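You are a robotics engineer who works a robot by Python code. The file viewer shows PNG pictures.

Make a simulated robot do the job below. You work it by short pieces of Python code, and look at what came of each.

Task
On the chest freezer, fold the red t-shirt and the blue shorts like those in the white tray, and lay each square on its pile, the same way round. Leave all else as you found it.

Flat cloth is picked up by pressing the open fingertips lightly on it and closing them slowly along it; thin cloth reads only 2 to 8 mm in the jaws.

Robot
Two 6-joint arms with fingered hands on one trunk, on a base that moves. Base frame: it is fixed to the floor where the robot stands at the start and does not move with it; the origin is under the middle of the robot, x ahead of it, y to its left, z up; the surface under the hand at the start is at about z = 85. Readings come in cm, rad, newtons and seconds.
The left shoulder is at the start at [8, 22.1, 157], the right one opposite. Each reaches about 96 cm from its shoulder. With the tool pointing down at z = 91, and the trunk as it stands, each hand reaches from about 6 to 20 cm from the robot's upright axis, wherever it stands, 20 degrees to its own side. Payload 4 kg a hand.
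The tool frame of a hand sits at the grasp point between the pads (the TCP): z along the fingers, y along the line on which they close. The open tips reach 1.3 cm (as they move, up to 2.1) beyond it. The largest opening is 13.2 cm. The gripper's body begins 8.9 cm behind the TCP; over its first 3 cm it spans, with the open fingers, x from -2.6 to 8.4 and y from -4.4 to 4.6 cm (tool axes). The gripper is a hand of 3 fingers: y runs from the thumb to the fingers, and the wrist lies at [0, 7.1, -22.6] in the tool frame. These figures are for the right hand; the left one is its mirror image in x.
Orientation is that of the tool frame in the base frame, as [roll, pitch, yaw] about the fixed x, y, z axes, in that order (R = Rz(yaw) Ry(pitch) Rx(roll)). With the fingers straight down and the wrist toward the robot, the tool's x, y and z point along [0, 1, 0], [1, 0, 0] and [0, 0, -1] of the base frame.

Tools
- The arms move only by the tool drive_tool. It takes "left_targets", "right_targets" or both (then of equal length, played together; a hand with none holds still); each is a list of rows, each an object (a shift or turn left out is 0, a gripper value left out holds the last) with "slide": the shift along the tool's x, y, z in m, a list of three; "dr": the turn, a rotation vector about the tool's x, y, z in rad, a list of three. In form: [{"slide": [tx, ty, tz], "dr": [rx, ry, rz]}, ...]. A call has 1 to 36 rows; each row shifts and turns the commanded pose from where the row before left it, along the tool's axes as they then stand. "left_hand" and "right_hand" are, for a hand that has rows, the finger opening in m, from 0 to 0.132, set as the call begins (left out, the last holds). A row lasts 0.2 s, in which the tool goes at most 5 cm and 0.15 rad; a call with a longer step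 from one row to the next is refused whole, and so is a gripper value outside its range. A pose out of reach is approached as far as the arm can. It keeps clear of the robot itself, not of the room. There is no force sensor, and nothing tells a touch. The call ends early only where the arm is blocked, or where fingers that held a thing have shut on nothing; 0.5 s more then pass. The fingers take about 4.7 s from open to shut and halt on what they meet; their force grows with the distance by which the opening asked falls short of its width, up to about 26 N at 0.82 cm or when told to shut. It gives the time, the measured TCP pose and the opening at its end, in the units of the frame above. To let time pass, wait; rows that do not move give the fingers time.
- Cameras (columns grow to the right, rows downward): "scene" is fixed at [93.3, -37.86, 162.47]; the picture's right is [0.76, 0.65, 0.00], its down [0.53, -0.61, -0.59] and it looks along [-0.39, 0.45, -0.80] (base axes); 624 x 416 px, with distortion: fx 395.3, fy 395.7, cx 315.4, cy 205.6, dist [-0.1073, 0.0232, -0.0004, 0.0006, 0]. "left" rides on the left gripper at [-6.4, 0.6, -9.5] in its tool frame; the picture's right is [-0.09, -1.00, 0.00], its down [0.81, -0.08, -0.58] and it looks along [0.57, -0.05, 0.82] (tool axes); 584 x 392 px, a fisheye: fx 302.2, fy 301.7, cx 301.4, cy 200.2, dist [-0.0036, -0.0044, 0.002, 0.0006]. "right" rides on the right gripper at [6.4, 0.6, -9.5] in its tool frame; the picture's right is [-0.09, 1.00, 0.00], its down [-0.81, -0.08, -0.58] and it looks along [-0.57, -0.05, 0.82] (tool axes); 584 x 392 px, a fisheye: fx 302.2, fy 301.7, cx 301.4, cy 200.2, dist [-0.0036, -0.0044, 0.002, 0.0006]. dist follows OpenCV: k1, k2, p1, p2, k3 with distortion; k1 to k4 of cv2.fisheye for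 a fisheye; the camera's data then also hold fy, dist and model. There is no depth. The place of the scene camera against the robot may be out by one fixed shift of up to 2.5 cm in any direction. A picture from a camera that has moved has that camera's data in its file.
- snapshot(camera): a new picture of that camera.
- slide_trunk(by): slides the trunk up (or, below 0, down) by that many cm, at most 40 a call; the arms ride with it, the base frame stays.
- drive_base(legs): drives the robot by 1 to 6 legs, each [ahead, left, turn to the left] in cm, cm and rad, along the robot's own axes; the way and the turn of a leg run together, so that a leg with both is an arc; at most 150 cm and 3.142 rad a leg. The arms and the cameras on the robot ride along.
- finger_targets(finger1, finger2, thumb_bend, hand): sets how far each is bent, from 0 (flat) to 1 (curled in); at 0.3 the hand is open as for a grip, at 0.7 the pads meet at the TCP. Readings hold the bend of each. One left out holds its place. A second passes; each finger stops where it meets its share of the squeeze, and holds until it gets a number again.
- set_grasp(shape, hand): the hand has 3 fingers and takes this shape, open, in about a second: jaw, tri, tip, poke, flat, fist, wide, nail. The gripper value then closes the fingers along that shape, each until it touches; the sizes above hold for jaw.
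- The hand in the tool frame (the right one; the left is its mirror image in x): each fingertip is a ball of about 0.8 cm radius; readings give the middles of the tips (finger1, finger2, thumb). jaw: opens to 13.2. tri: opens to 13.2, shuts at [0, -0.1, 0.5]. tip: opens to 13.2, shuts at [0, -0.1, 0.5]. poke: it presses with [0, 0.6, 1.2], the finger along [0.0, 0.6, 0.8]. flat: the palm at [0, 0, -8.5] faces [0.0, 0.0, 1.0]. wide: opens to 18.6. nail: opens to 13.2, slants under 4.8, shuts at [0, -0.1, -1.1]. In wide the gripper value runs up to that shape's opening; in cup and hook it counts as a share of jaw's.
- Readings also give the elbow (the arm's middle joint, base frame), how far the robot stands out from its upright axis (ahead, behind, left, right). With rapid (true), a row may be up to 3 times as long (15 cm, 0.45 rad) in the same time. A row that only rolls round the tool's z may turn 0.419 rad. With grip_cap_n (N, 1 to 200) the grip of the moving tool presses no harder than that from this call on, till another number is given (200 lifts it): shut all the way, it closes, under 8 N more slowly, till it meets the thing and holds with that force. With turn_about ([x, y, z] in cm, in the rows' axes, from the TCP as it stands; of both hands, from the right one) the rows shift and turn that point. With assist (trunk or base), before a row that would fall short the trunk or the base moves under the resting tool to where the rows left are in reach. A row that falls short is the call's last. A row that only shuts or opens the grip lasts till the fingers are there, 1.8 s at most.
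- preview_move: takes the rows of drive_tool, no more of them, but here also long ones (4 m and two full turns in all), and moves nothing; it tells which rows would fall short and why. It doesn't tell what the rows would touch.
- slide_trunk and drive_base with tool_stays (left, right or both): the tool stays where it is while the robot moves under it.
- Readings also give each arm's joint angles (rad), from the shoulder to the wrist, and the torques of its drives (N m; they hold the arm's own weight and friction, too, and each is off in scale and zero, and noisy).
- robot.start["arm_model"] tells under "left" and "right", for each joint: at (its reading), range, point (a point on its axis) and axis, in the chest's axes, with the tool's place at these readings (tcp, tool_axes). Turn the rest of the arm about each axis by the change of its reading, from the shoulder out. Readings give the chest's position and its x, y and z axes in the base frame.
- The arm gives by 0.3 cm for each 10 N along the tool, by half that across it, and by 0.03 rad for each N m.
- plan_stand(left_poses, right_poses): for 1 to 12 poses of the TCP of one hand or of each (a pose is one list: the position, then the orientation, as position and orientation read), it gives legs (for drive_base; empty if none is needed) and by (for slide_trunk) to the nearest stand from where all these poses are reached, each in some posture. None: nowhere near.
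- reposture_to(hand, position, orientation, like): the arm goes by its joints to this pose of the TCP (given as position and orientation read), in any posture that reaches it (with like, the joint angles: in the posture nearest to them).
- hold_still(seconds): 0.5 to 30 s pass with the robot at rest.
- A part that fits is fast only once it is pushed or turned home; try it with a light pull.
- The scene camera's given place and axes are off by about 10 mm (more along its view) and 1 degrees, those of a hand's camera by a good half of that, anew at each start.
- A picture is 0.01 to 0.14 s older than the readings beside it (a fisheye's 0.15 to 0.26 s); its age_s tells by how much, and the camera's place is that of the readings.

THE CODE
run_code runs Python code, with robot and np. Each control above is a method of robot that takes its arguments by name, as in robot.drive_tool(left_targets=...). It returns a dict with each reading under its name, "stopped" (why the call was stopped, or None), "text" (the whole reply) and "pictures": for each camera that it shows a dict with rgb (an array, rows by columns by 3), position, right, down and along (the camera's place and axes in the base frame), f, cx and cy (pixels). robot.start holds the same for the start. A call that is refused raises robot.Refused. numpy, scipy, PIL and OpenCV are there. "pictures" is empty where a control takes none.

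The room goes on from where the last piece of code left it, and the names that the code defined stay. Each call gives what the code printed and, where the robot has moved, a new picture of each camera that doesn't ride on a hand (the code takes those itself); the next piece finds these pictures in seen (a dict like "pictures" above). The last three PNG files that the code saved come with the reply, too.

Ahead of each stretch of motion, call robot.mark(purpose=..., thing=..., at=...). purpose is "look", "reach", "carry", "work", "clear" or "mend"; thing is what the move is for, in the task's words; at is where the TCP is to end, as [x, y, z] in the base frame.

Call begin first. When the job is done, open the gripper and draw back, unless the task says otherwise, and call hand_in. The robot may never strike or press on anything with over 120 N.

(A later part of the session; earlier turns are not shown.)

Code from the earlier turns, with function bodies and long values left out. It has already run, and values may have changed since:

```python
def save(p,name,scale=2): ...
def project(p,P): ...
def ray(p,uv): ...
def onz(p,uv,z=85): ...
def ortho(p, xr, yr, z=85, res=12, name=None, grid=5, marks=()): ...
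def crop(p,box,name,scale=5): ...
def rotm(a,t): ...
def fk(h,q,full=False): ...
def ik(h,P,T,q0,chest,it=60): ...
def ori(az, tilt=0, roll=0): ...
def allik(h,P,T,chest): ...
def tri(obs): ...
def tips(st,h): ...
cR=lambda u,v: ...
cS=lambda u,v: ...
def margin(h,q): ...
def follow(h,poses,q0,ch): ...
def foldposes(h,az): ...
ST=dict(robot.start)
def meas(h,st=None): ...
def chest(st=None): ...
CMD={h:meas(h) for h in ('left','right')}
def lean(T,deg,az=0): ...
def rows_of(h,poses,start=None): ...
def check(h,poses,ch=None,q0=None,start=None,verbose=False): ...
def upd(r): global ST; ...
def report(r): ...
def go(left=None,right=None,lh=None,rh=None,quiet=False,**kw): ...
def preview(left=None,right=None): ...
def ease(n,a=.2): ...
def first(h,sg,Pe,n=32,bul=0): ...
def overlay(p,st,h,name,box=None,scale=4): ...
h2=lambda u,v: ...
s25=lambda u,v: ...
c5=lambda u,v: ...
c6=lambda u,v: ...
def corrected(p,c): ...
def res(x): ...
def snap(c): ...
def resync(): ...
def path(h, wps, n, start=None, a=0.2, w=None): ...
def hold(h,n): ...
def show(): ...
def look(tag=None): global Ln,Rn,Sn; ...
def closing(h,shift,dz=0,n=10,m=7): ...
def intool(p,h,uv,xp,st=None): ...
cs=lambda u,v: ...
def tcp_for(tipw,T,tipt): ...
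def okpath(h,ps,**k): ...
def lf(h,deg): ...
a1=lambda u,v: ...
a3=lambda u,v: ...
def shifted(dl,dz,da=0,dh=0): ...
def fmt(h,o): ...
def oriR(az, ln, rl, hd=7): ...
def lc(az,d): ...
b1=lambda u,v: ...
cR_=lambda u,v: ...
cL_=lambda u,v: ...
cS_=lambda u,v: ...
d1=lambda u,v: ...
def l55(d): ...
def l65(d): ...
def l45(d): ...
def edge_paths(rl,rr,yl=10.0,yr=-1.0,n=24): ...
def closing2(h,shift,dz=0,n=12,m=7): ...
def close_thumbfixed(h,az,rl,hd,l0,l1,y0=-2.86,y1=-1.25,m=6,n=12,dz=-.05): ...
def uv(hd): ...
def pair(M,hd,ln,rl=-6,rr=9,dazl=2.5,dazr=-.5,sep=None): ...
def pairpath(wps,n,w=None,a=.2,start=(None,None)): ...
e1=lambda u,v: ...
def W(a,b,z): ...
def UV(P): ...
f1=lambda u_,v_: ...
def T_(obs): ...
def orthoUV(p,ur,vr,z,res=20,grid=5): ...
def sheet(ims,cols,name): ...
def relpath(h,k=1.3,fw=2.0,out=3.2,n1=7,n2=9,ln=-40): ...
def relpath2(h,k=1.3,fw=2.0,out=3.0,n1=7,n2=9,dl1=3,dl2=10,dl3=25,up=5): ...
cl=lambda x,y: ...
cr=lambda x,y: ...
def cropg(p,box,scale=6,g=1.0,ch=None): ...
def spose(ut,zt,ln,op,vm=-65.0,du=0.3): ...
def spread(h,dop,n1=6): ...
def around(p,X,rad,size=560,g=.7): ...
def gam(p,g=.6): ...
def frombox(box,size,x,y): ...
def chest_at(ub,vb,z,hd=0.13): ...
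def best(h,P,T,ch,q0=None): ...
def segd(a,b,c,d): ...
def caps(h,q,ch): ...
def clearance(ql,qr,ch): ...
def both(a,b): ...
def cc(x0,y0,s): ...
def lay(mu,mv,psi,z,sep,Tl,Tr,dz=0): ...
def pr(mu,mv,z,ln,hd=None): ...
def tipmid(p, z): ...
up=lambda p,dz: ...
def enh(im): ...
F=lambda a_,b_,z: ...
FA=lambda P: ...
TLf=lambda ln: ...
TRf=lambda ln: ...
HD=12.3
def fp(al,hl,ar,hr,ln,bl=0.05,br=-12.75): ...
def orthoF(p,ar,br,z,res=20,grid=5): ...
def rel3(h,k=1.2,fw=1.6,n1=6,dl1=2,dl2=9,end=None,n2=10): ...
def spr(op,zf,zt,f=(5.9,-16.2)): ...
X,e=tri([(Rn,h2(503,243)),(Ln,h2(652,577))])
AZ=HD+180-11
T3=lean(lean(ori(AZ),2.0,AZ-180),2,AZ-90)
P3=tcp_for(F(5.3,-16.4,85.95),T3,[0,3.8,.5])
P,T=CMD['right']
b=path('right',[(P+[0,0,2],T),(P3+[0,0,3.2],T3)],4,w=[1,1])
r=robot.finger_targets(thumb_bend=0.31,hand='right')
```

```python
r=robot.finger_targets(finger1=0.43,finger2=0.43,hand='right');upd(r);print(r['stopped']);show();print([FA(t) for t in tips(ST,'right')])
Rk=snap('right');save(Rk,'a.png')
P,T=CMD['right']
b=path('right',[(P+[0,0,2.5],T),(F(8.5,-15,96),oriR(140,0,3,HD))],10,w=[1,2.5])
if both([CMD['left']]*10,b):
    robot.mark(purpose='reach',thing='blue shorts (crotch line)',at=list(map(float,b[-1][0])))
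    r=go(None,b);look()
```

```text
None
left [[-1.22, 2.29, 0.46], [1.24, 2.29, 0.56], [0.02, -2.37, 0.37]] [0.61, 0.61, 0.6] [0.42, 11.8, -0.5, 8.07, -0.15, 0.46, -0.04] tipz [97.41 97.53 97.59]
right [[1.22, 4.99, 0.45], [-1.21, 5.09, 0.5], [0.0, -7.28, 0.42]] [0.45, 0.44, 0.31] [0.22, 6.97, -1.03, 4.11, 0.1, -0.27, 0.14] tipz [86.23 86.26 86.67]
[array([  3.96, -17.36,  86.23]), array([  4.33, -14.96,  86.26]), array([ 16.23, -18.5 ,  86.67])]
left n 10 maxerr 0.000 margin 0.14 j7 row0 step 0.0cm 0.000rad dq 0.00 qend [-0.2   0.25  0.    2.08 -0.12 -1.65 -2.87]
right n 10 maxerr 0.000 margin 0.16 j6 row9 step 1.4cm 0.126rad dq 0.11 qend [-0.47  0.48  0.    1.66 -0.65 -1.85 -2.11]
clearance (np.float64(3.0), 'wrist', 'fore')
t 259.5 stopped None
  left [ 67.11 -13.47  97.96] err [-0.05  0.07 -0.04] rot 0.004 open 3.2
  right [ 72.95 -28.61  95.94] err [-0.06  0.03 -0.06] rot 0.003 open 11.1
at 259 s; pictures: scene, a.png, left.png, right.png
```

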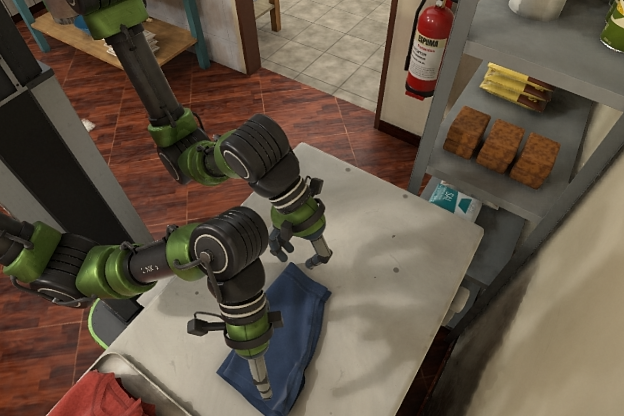

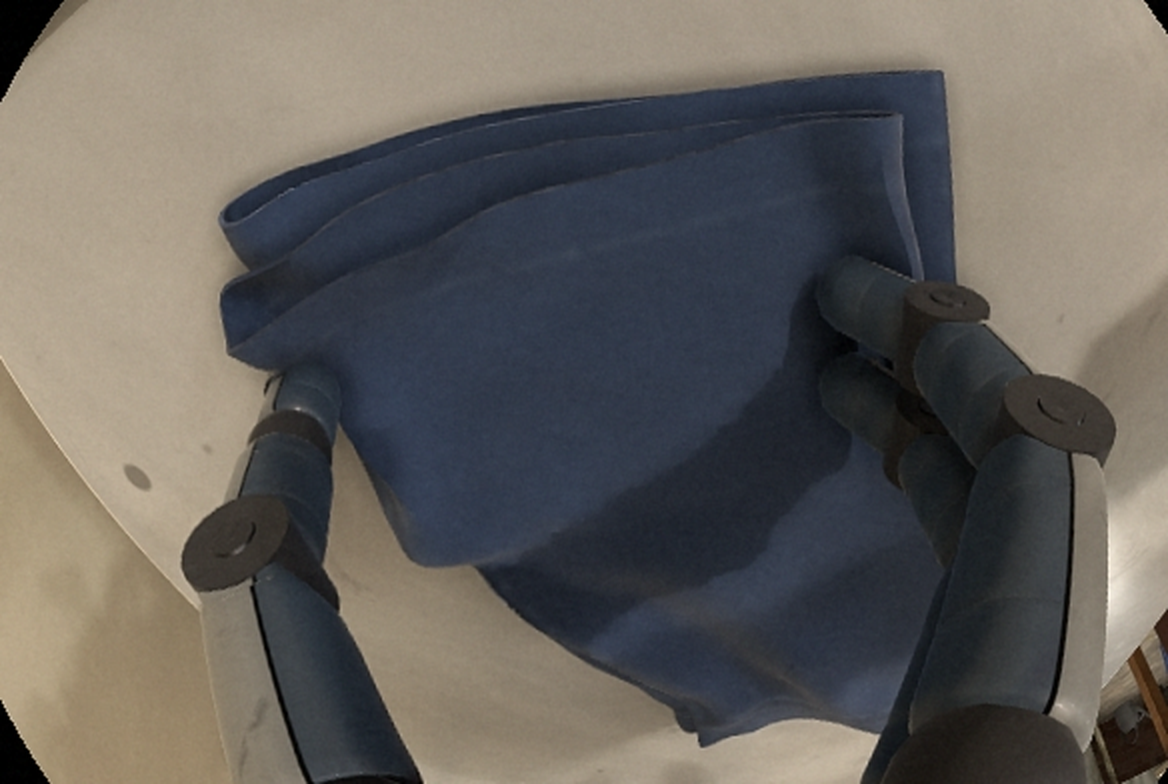

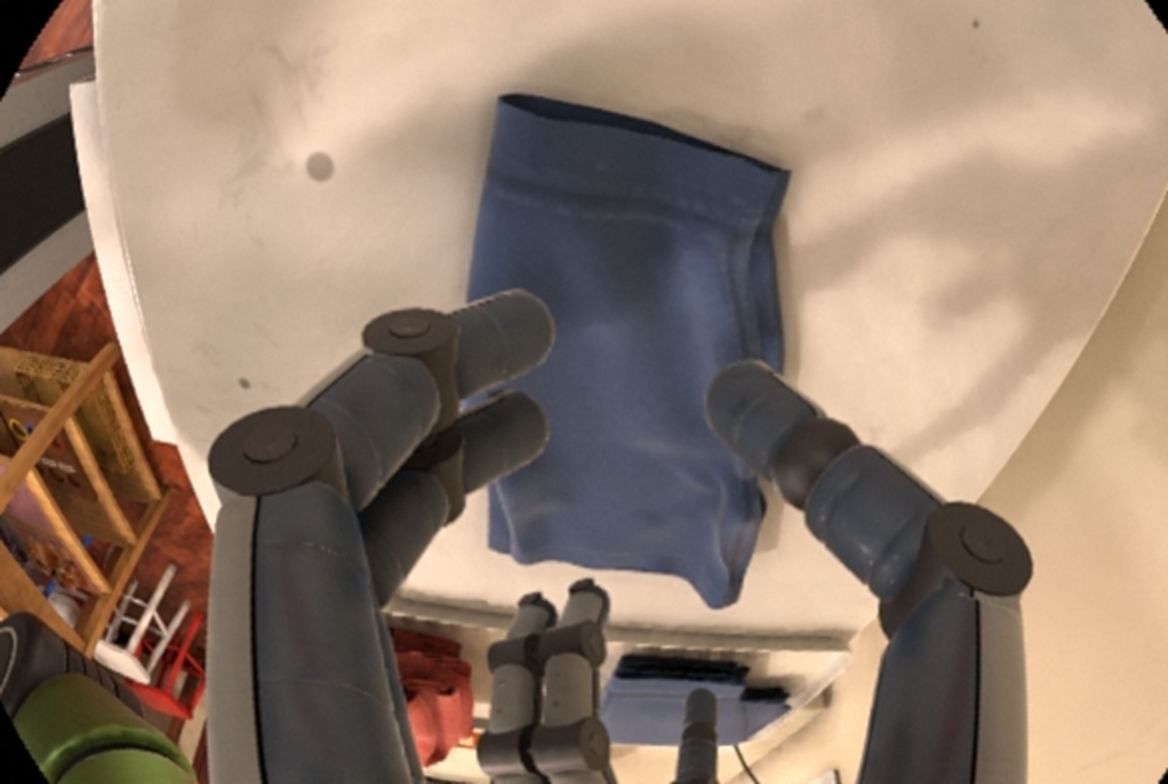

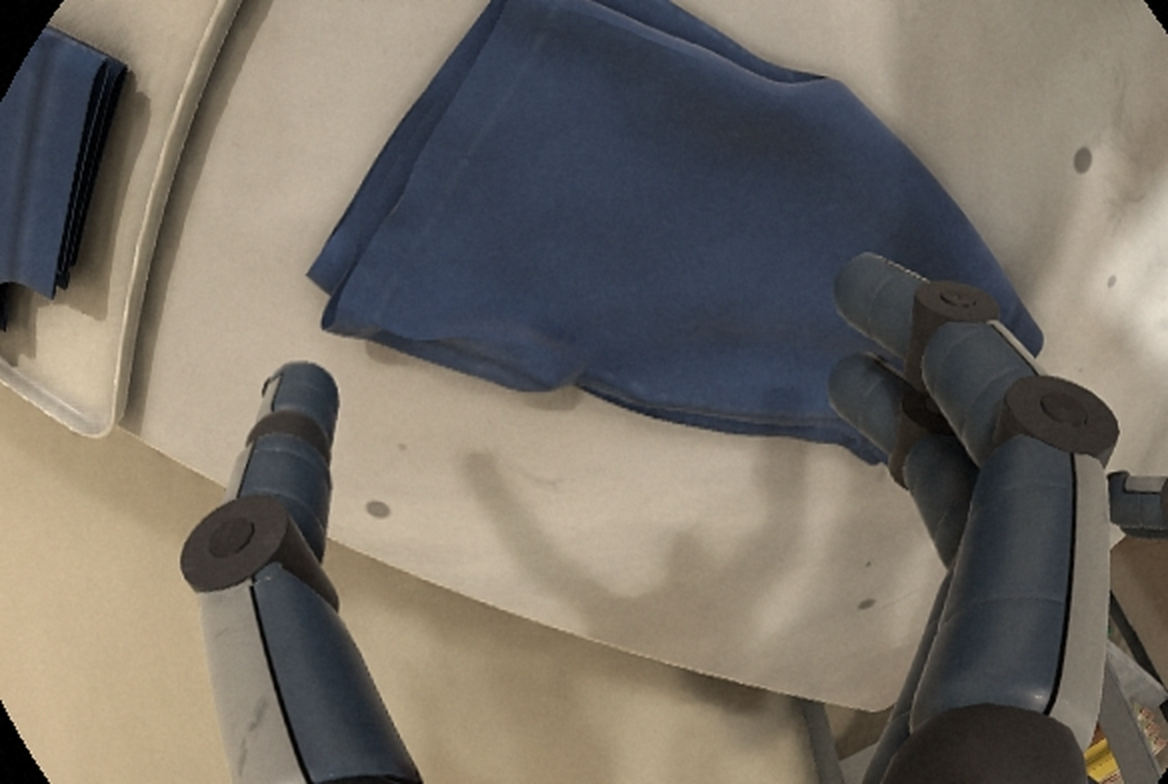

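```python
sheet([orthoF(gam(p),(-2,23),(-27,7),86.2,17) for p in (Sn,Ln,Rn)],3,'a.png')
for n,obs in [('top outer',[(Rn,h2(323,325)),(Ln,h2(720,607))]),('waist far',[(Rn,h2(877,462)),(Ln,h2(791,172))]),('waist near',[(Rn,h2(1042,345)),(Ln,h2(501,97))])]:
    X,e=tri(obs);print(n,FA(X),e)
print('crotch',FA(onz(Rn,h2(830,78),86.0)[0]))
cropg(Rn,(140,110,330,210),6,.5).save('b.png')
Rw=Rn;Lw=Ln
```

```text
top outer [ 15.27 -21.92  88.44] [4.1, 2.3]
waist far [11.87  2.85 86.12] [1.9, 2.6]
waist near [ 1.83  4.47 87.31] [0.3, 0.5]
crotch [ -0.02 -11.17  86.  ]
at 259 s; pictures: a.png, b.png
```

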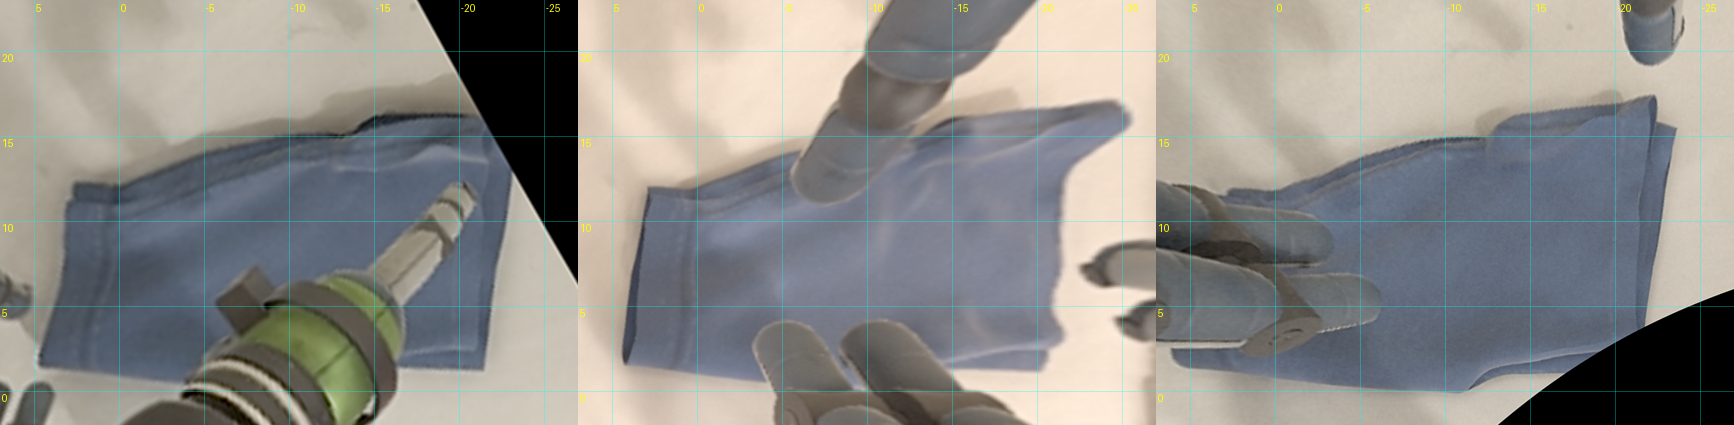

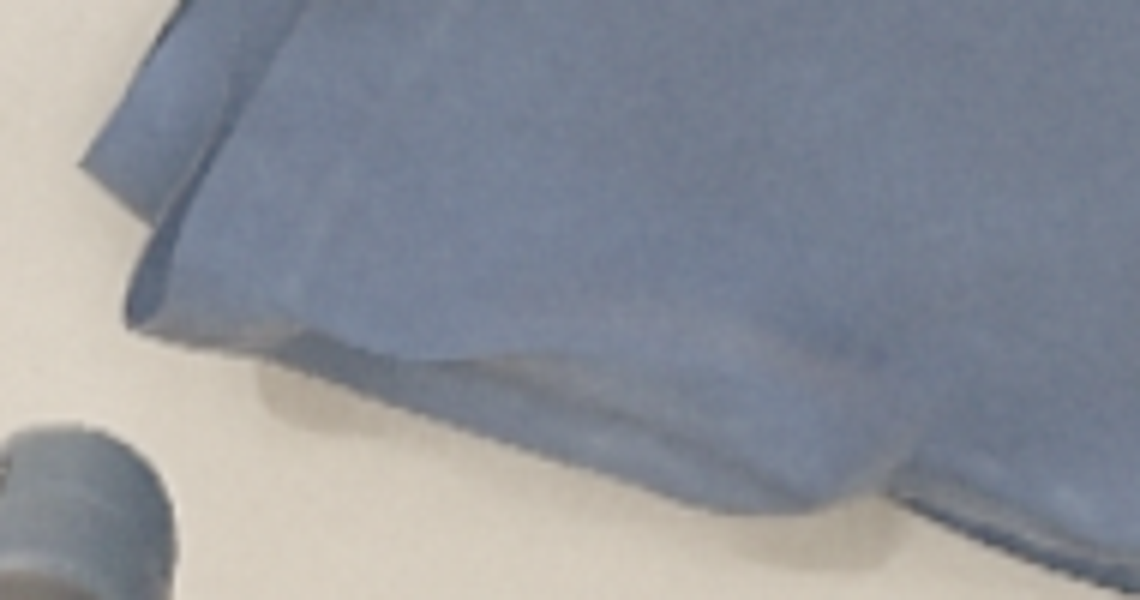

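```python
SH=96.8
PC=F(7.85,-11.6,0);print(UV(PC))
def TR3(az,tilt,fw=0): return lean(lean(ori(az),tilt,az),fw,az-90)
b_=ST['robot x, y, heading'];ub,vb,_=UV(np.array([b_[0],b_[1],0]))
for dv in (0,-12):
  for cz in (158,152,146,140,134):
    ch=chest_at(ub,vb+dv,cz,b_[2]);s=''
    for n,P,T in [('pin',PC+[0,0,86.4],TR3(SH,0,3)),('lift',PC+[0,0,103],TR3(SH,10,3)),('liftT',PC+[0,0,103],TR3(SH,30,3)),('hang',W(79,-57,104),TR3(99,25,3)),('half',W(79,-63,97),TR3(99,35,3)),('end',W(79,-71,90),TR3(99,45,3)),('out',W(79,-76,91),TR3(99,40,6))]:
        q,e,m=best('right',P,T,ch);s+=' | %s %.2f/%.2fj%d'%(n,e,m[0],m[1]+1)
    print(dv,cz,s)
```

```text
[ 67.54 -34.95   0.  ]
0 158  | pin 0.11/0.15j4 | lift 0.00/0.14j6 | liftT 0.00/0.27j6 | hang 0.00/0.49j6 | half 0.02/-0.18j4 | end 0.27/0.15j4 | out 0.24/0.18j4
0 152  | pin 0.00/0.21j4 | lift 0.01/0.00j6 | liftT 0.00/0.11j6 | hang 0.00/0.32j6 | half 0.00/0.46j4 | end 0.16/0.16j4 | out 0.13/0.22j4
0 146  | pin 0.00/0.21j6 | lift 0.18/0.00j6 | liftT 0.06/0.00j6 | hang 0.00/0.17j6 | half 0.00/0.41j6 | end 0.07/0.19j4 | out 0.06/-0.17j4
0 140  | pin 0.00/0.05j6 | lift 0.34/0.00j6 | liftT 0.25/0.00j6 | hang 0.00/0.04j6 | half 0.00/0.24j6 | end 0.00/0.21j4 | out 0.00/0.31j4
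0 134  | pin 0.10/0.00j6 | lift 0.48/0.00j6 | liftT 0.45/0.00j6 | hang 0.10/0.00j6 | half 0.00/0.10j6 | end 0.00/0.38j6 | out 0.00/0.41j6
-12 158  | pin 0.29/0.15j4 | lift 0.00/0.21j6 | liftT 0.00/0.32j6 | hang 0.00/0.45j6 | half 0.00/0.20j4 | end 0.18/0.15j4 | out 0.14/0.15j4
-12 152  | pin 0.17/0.15j4 | lift 0.00/0.04j6 | liftT 0.00/0.16j6 | hang 0.00/0.28j6 | half 0.00/0.54j6 | end 0.07/0.15j4 | out 0.02/0.09j4
-12 146  | pin 0.07/0.15j4 | lift 0.13/0.00j6 | liftT 0.00/0.00j6 | hang 0.00/0.13j6 | half 0.00/0.35j6 | end 0.00/0.29j4 | out 0.00/0.45j4
-12 140  | pin 0.00/0.17j6 | lift 0.29/0.00j6 | liftT 0.18/0.00j6 | hang 0.00/0.00j6 | half 0.00/0.19j6 | end 0.00/0.45j6 | out 0.00/0.45j6
-12 134  | pin 0.03/0.00j6 | lift 0.44/0.00j6 | liftT 0.35/0.00j6 | hang 0.15/0.00j6 | half 0.00/0.05j6 | end 0.00/0.27j6 | out 0.00/0.28j6
at 259 s; pictures: none, as the robot has not moved
```

```python
Tp=TR3(SH,0,2.5)
Pp=tcp_for(PC+[0,0,86.0],Tp,[0,0,.46])
robot.mark(purpose='reach',thing='blue shorts (crotch line)',at=list(map(float,Pp)))
r=robot.slide_trunk(by=10.5,tool_stays='right');upd(r);print(r['stopped'],ST['chest position']);resync()
a=path('left',[(W(64,-9,104),oriR(200,5,-5,7.8)),(W(64,-5,102),oriR(202,5,-5,7.8))],18,w=[1,1])
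b=path('right',[(Pp+W(0,-1,7.5),TR3(118,0,3)),(Pp+[0,0,3.5],Tp),(Pp,Tp)],18,w=[2,1.6,1.2])
if both(a,b):
    r=go(a,b,None,4.0);show();look();print([FA(t) for t in tips(ST,'right')])
```

```text
None [15.09, -33.35, 144.95]
left n 18 maxerr 0.061 margin 0.00 j7 row8 step 2.3cm 0.020rad dq 0.05 qend [ 0.23  0.1   0.    2.06  0.06 -1.4  -3.  ]
right n 18 maxerr 0.000 margin 0.09 j6 row11 step 1.0cm 0.077rad dq 0.09 qend [-0.55  0.56  0.    0.94 -0.62 -1.83 -1.06]
clearance (np.float64(2.7), 'body', 'fore')
at 262 s; pictures: scene
```

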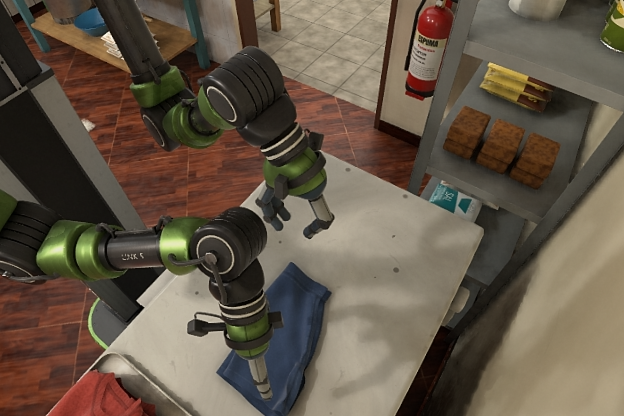

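```python
a=path('left',[(W(64,-10,105),oriR(211,5,-5,7.8)),(W(64,-7,103),oriR(214,5,-5,7.8))],20,w=[1,1])
b=path('right',[(Pp+W(0,-1,7.5),TR3(118,0,3)),(Pp+[0,0,3.5],Tp),(Pp,Tp)],20,w=[2.2,1.7,1.2])
if both(a,b):
    r=go(a,b,None,4.0);show();look();print([FA(t) for t in tips(ST,'right')])
```

```text
left n 20 maxerr 0.000 margin 0.13 j7 row3 step 2.0cm 0.040rad dq 0.04 qend [ 0.14  0.11  0.    2.08 -0.14 -1.46 -2.81]
right n 20 maxerr 0.000 margin 0.09 j6 row13 step 0.9cm 0.069rad dq 0.08 qend [-0.55  0.56  0.    0.94 -0.62 -1.83 -1.06]
clearance (np.float64(2.7), 'body', 'fore')
t 266.1 stopped None
  left [ 64.34   1.77 103.11] err [-0.02  0.02  0.11] rot 0.003 open 3.2
  right [ 71.59 -25.3   86.76] err [-0.04  0.16  0.3 ] rot 0.004 open 3.95
left [[-1.22, 2.29, 0.46], [1.24, 2.29, 0.56], [0.02, -2.37, 0.37]] [0.61, 0.61, 0.6] [0.66, 9.71, -0.63, 8.4, -0.12, 0.57, -0.11] tipz [102.42 102.6  102.84]
right [[1.18, 2.71, 0.46], [-1.27, 2.75, 0.54], [0.02, -2.89, 0.38]] [0.59, 0.58, 0.58] [0.54, 13.21, -0.59, 4.59, 0.05, 0.55, 0.21] tipz [86.25 86.28 86.37]
[array([ 6.94, -8.62, 86.25]), array([ 9.38, -8.82, 86.28]), array([  7.54, -14.31,  86.37])]
at 266 s; pictures: scene, left.png, right.png
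```

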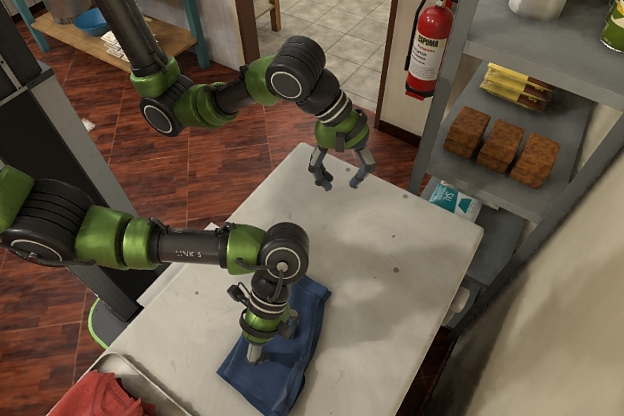

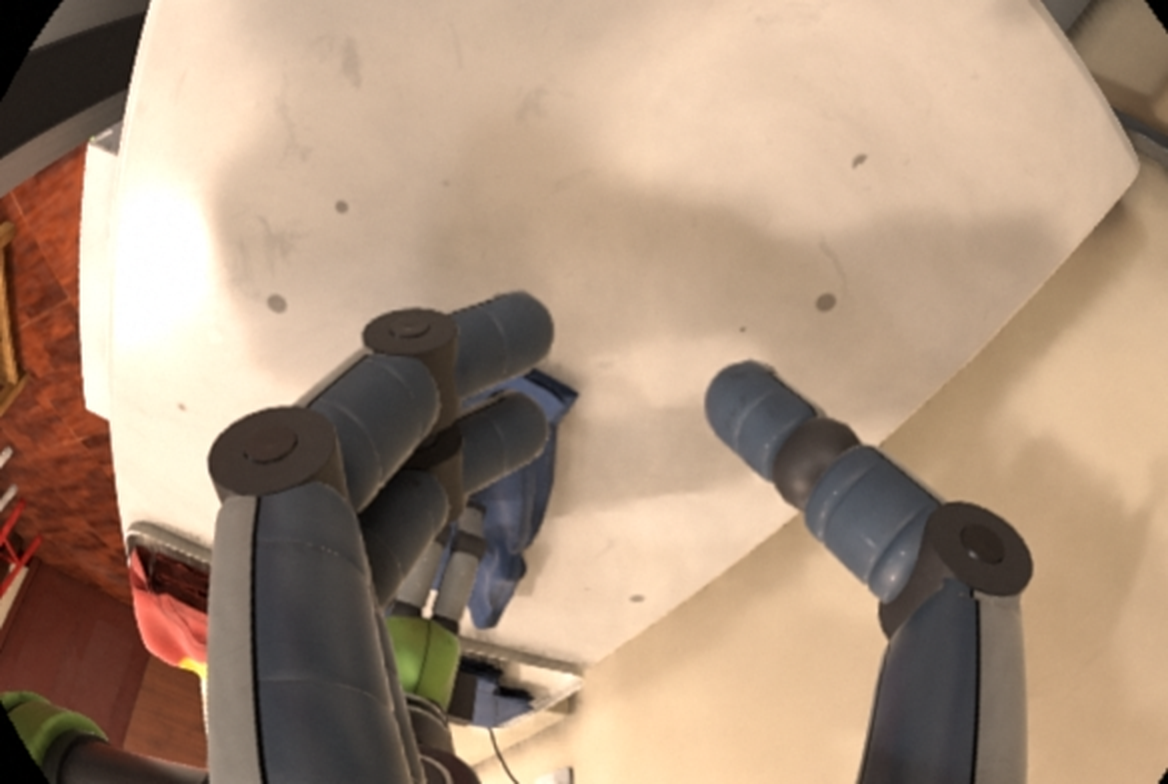

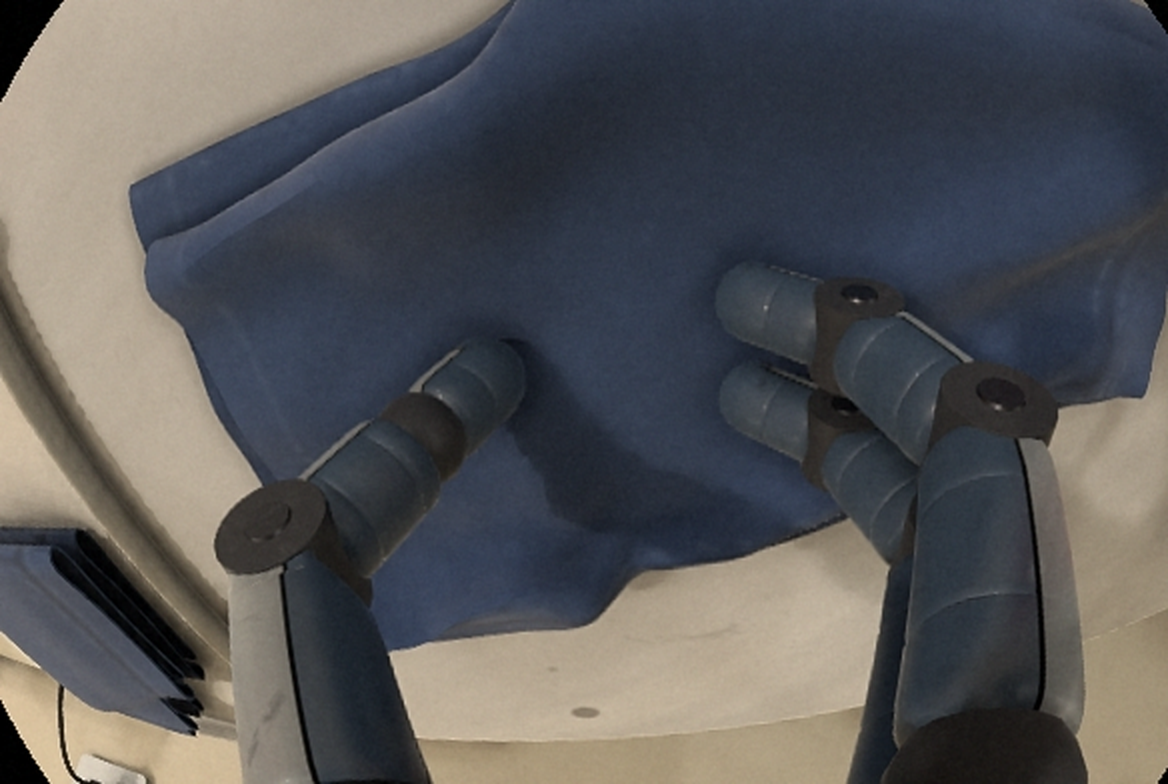

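```python
robot.mark(purpose='work',thing='blue shorts (cross fold)',at=list(map(float,CMD['right'][0])))
r=go(None,closing('right',0,dz=0.0,n=9,m=7),None,0,grip_cap_n=14);show();look()
```

```text
t 270.3 stopped None
  left [ 64.34   1.81 103.04] err [-0.02  0.06  0.04] rot 0.003 open 3.2
  right [ 71.68 -25.3   86.78] err [0.05 0.16 0.32] rot 0.008 open 0.42
left [[-1.22, 2.29, 0.46], [1.24, 2.29, 0.56], [0.02, -2.37, 0.37]] [0.61, 0.61, 0.6] [0.16, 9.98, -0.4, 8.67, -0.14, 0.47, -0.07] tipz [102.36 102.54 102.77]
right [[1.15, 0.7, 0.5], [-1.17, 0.59, 0.54], [-0.02, -1.37, 0.43]] [0.71, 0.71, 0.67] [1.21, 12.17, -1.09, 4.19, -0.12, -0.24, 0.12] tipz [86.22 86.3  86.35]
at 270 s; pictures: scene, left.png, right.png
```

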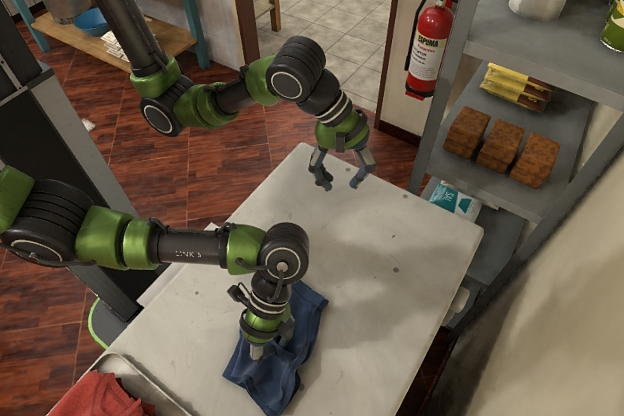

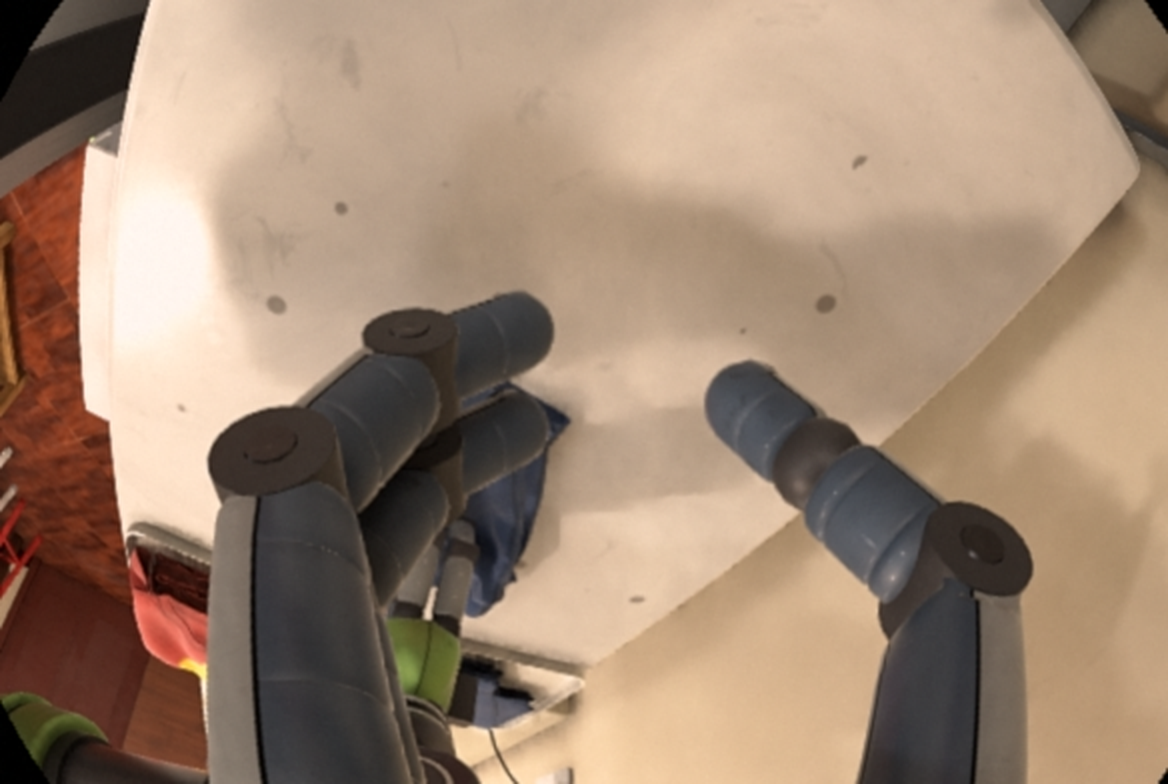

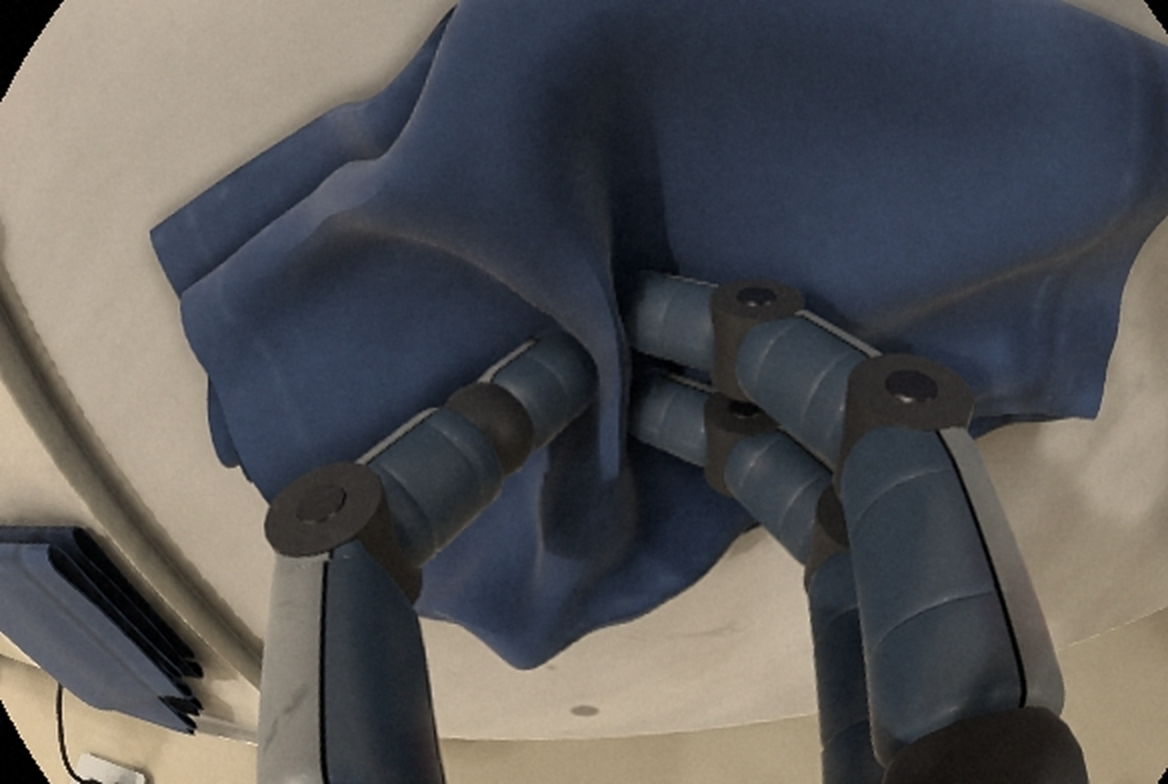

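```python
P,T=CMD['right']
b=path('right',[(P+W(.3,0,7),TR3(102,0,7)),(W(73,-39,102.5),TR3(112,12,12))],14,w=[1,1.4])
if both([CMD['left']]*14,b):
    robot.mark(purpose='work',thing='blue shorts (cross fold)',at=list(map(float,b[-1][0])))
    r=go(None,b);show();look()
    cropg(Sn,(200,280,350,416),6,.55).save('a.png')
```

```text
left n 14 maxerr 0.000 margin 0.20 j7 row0 step 0.0cm 0.000rad dq 0.00 qend [ 0.13  0.11  0.    2.08 -0.14 -1.46 -2.8 ]
right n 14 maxerr 0.000 margin 0.08 j6 row5 step 1.9cm 0.047rad dq 0.07 qend [-0.37  0.5   0.    1.53 -0.53 -1.84 -1.59]
clearance (np.float64(11.7), 'body', 'fore')
t 273.5 stopped None
  left [ 64.37   1.77 103.03] err [0.01 0.02 0.03] rot 0.003 open 3.2
  right [ 77.56 -28.67 102.55] err [-0.06  0.06  0.05] rot 0.006 open 0.36
left [[-1.22, 2.29, 0.46], [1.24, 2.29, 0.56], [0.02, -2.37, 0.37]] [0.61, 0.61, 0.6] [0.1, 9.42, -0.84, 8.68, -0.14, 0.47, -0.06] tipz [102.35 102.53 102.76]
right [[1.15, 0.7, 0.5], [-1.17, 0.59, 0.54], [0.02, -1.25, 0.27]] [0.71, 0.7, 0.67] [0.38, 15.64, -1.96, 7.46, -0.26, 0.44, 0.28] tipz [101.97 102.4  102.04]
at 275 s; pictures: scene, left.png, right.png, a.png
```

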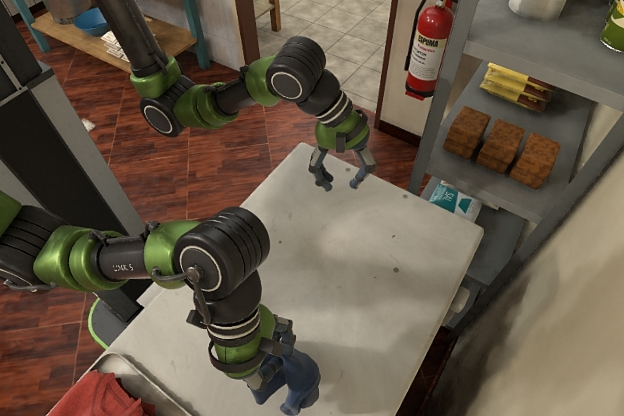

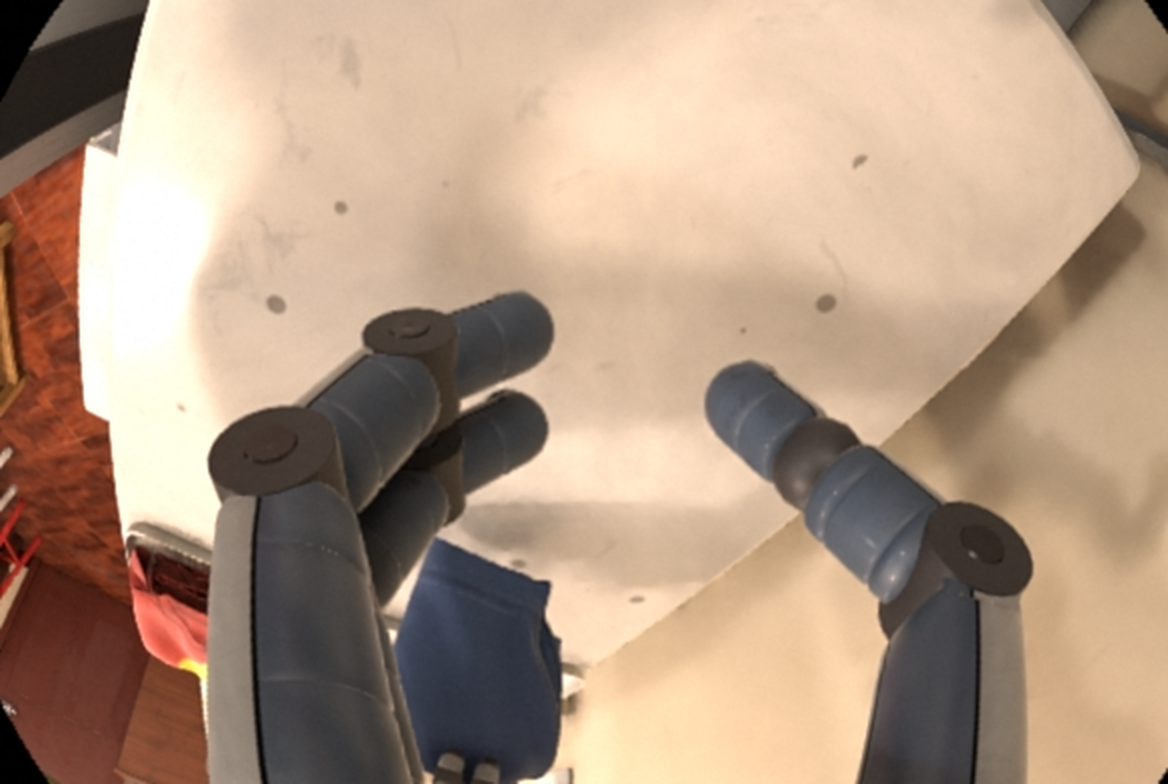

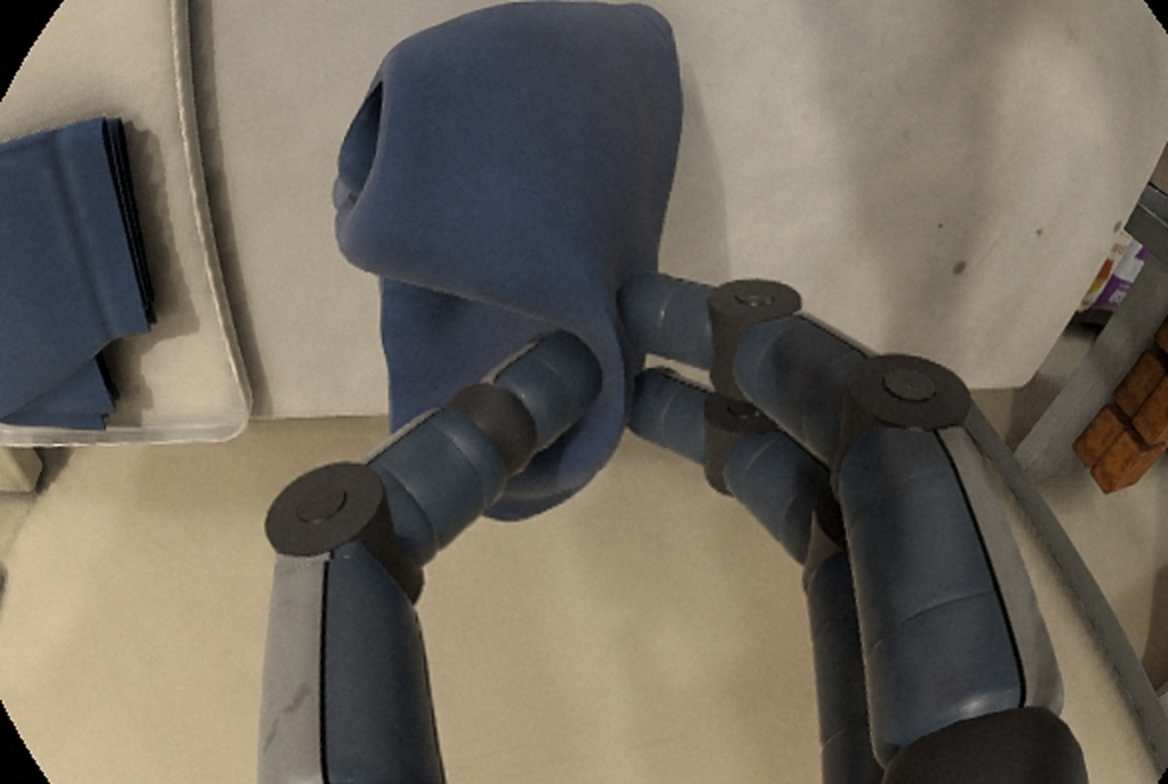

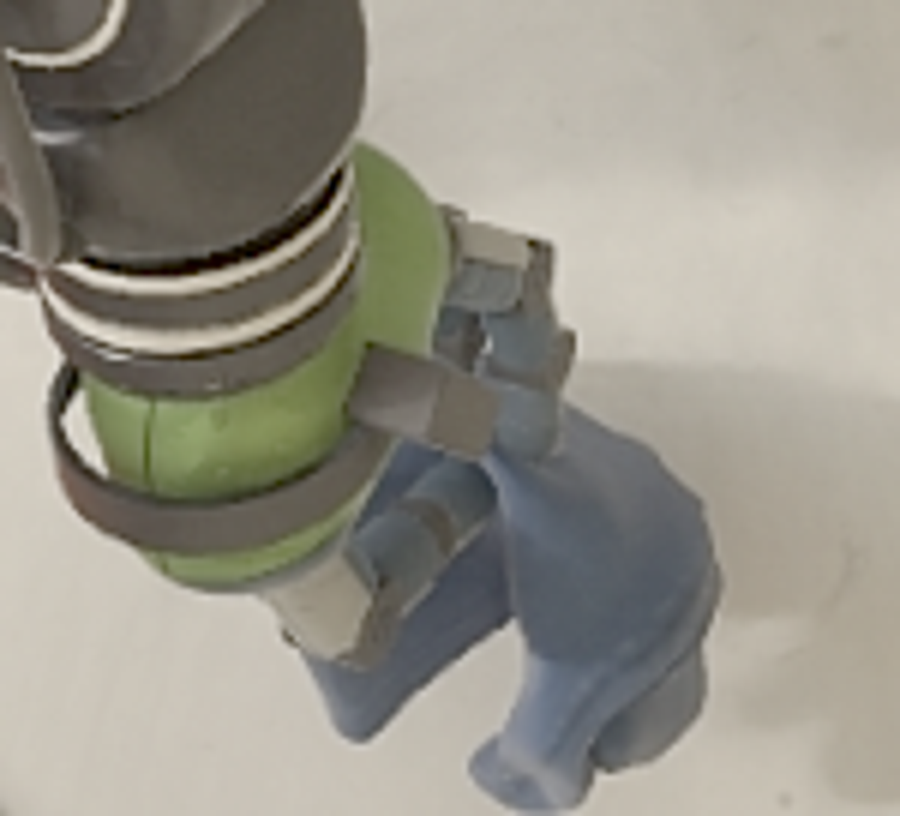

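```python
s_=cc(200,280,6)
print('TCP',UV(CMD['right'][0]),'cam R',UV(Rn['position']))
for n,xy in [('near tip',(355,740)),('far tip a',(472,765)),('far tip b',(540,808)),('far c',(610,770)),('far bulge',(718,570)),('leg hem mid',(515,620))]:
    print(n,[np.round(UV(onz(Sn,s_(*xy),z)[0]),1).tolist() for z in (90,93,96,99)])
for n,xy in [('R inseam a',(335,195)),('R corner',(345,255)),('R crotch',(388,55)),('R fold',(660,12)),('R leg edge',(385,330)),('R far',(510,520))]:
    print(n,[np.round(UV(onz(Rn,h2(*xy),z)[0]),1).tolist() for z in (93,96,99,101)])
cropg(Rn,(150,0,360,280),4,.5).save('a.png');cropg(Ln,(180,250,300,392),7,.5).save('b.png')
```

```text
TCP [ 73.  -39.  102.5] cam R [ 65.29 -42.75 110.97]
near tip [[72.2, -45.2, 90.0], [72.8, -45.4, 93.0], [73.5, -45.6, 96.0], [74.1, -45.7, 99.0]]
far tip a [[75.3, -43.9, 90.0], [75.8, -44.2, 93.0], [76.3, -44.4, 96.0], [76.7, -44.6, 99.0]]
far tip b [[77.5, -43.8, 90.0], [77.9, -44.0, 93.0], [78.2, -44.3, 96.0], [78.6, -44.5, 99.0]]
far c [[78.5, -42.0, 90.0], [78.8, -42.3, 93.0], [79.2, -42.6, 96.0], [79.5, -42.9, 99.0]]
far bulge [[78.0, -35.8, 90.0], [78.4, -36.4, 93.0], [78.8, -37.0, 96.0], [79.1, -37.5, 99.0]]
leg hem mid [[74.0, -40.2, 90.0], [74.6, -40.5, 93.0], [75.1, -40.9, 96.0], [75.6, -41.3, 99.0]]
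R inseam a [[73.6, -45.9, 93.0], [72.2, -45.4, 96.0], [70.8, -44.8, 99.0], [69.9, -44.5, 101.0]]
R corner [[75.8, -45.7, 93.0], [74.0, -45.2, 96.0], [72.3, -44.7, 99.0], [71.1, -44.4, 101.0]]
R crotch [[69.0, -44.2, 93.0], [68.4, -44.0, 96.0], [67.8, -43.7, 99.0], [67.4, -43.6, 101.0]]
R fold [[67.0, -36.5, 93.0], [66.7, -37.6, 96.0], [66.5, -38.6, 99.0], [66.3, -39.3, 101.0]]
R leg edge [[79.0, -44.4, 93.0], [76.7, -44.2, 96.0], [74.4, -43.9, 99.0], [72.9, -43.7, 101.0]]
R far [[91.7, -39.0, 93.0], [87.3, -39.6, 96.0], [82.9, -40.2, 99.0], [79.9, -40.6, 101.0]]
at 275 s; pictures: a.png, b.png
```

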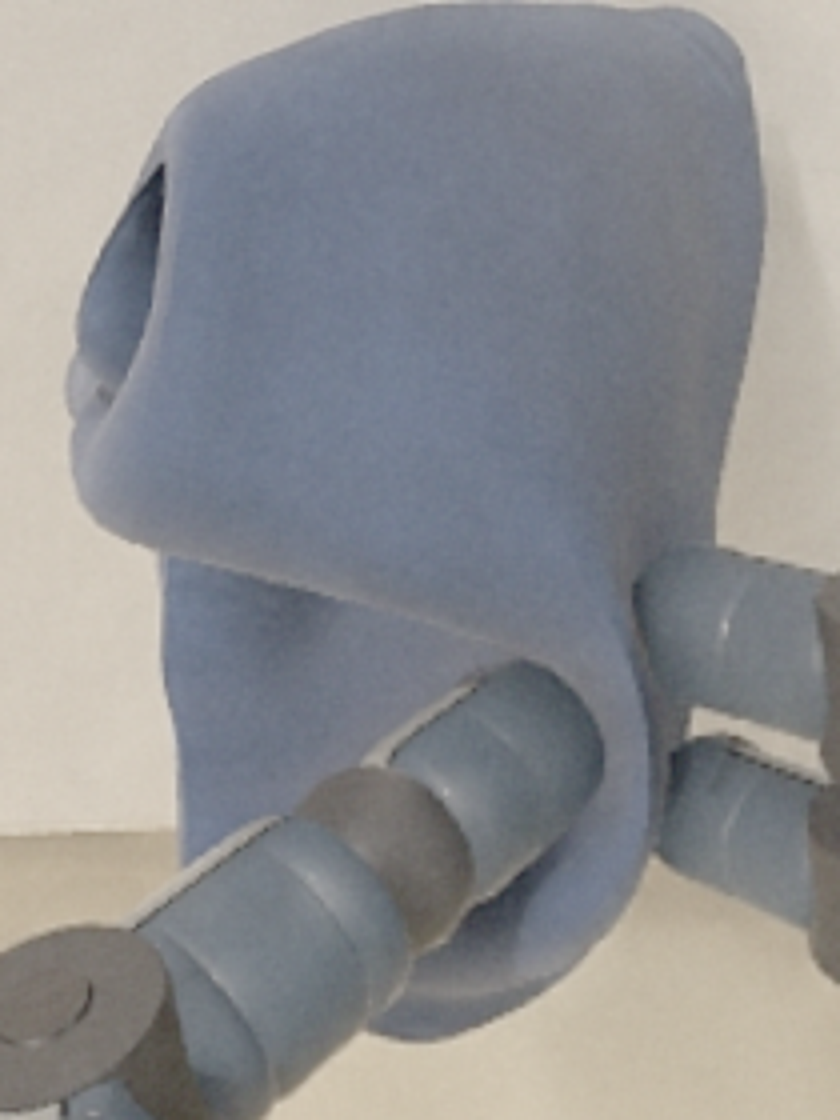

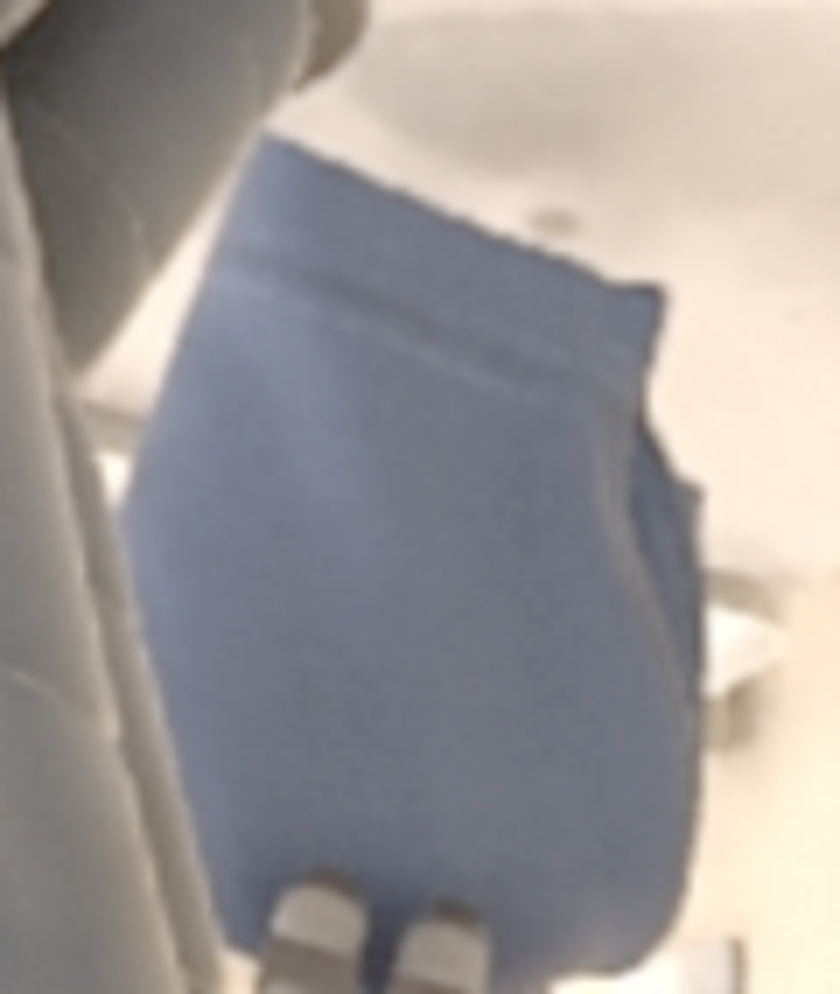

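```python
wps=[(W(70,-29.5,101.3),TR3(124,14,14)),(W(68.8,-31.8,96.5),TR3(120,10,10)),(W(68.3,-34.5,91),TR3(116,3,5)),(W(68,-35,87.0),TR3(114,0,2.5))]
b=path('right',wps,20,w=[8,5.5,6,5])
if both([CMD['left']]*20,b):
    robot.mark(purpose='mend',thing='blue shorts (lay them flat again)',at=list(map(float,b[-1][0])))
    r=go(None,b);show();look()
    cropg(Sn,(200,240,350,416),5,.55).save('a.png')
```

```text
left n 20 maxerr 0.000 margin 0.20 j7 row0 step 0.0cm 0.000rad dq 0.00 qend [ 0.14  0.11  0.    2.08 -0.14 -1.46 -2.81]
right n 20 maxerr 0.000 margin 0.16 j6 row0 step 2.3cm 0.044rad dq 0.06 qend [-0.55  0.5   0.    1.06 -0.69 -1.7  -1.33]
clearance (np.float64(12.7), 'body', 'fore')
t 279.4 stopped None
  left [ 64.31   1.79 103.03] err [-0.05  0.04  0.03] rot 0.003 open 3.2
  right [ 72.15 -25.31  87.43] err [0.03 0.14 0.43] rot 0.006 open 0.39
left [[-1.22, 2.29, 0.46], [1.24, 2.29, 0.56], [0.02, -2.37, 0.37]] [0.61, 0.61, 0.6] [0.19, 10.52, -0.48, 8.48, -0.16, 0.56, -0.01] tipz [102.35 102.53 102.76]
right [[1.15, 0.7, 0.5], [-1.17, 0.59, 0.54], [0.02, -1.25, 0.27]] [0.71, 0.71, 0.67] [0.11, 10.79, -1.52, 3.74, 0.3, -0.24, 0.01] tipz [86.88 86.95 87.16]
at 279 s; pictures: scene, left.png, right.png, a.png
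```

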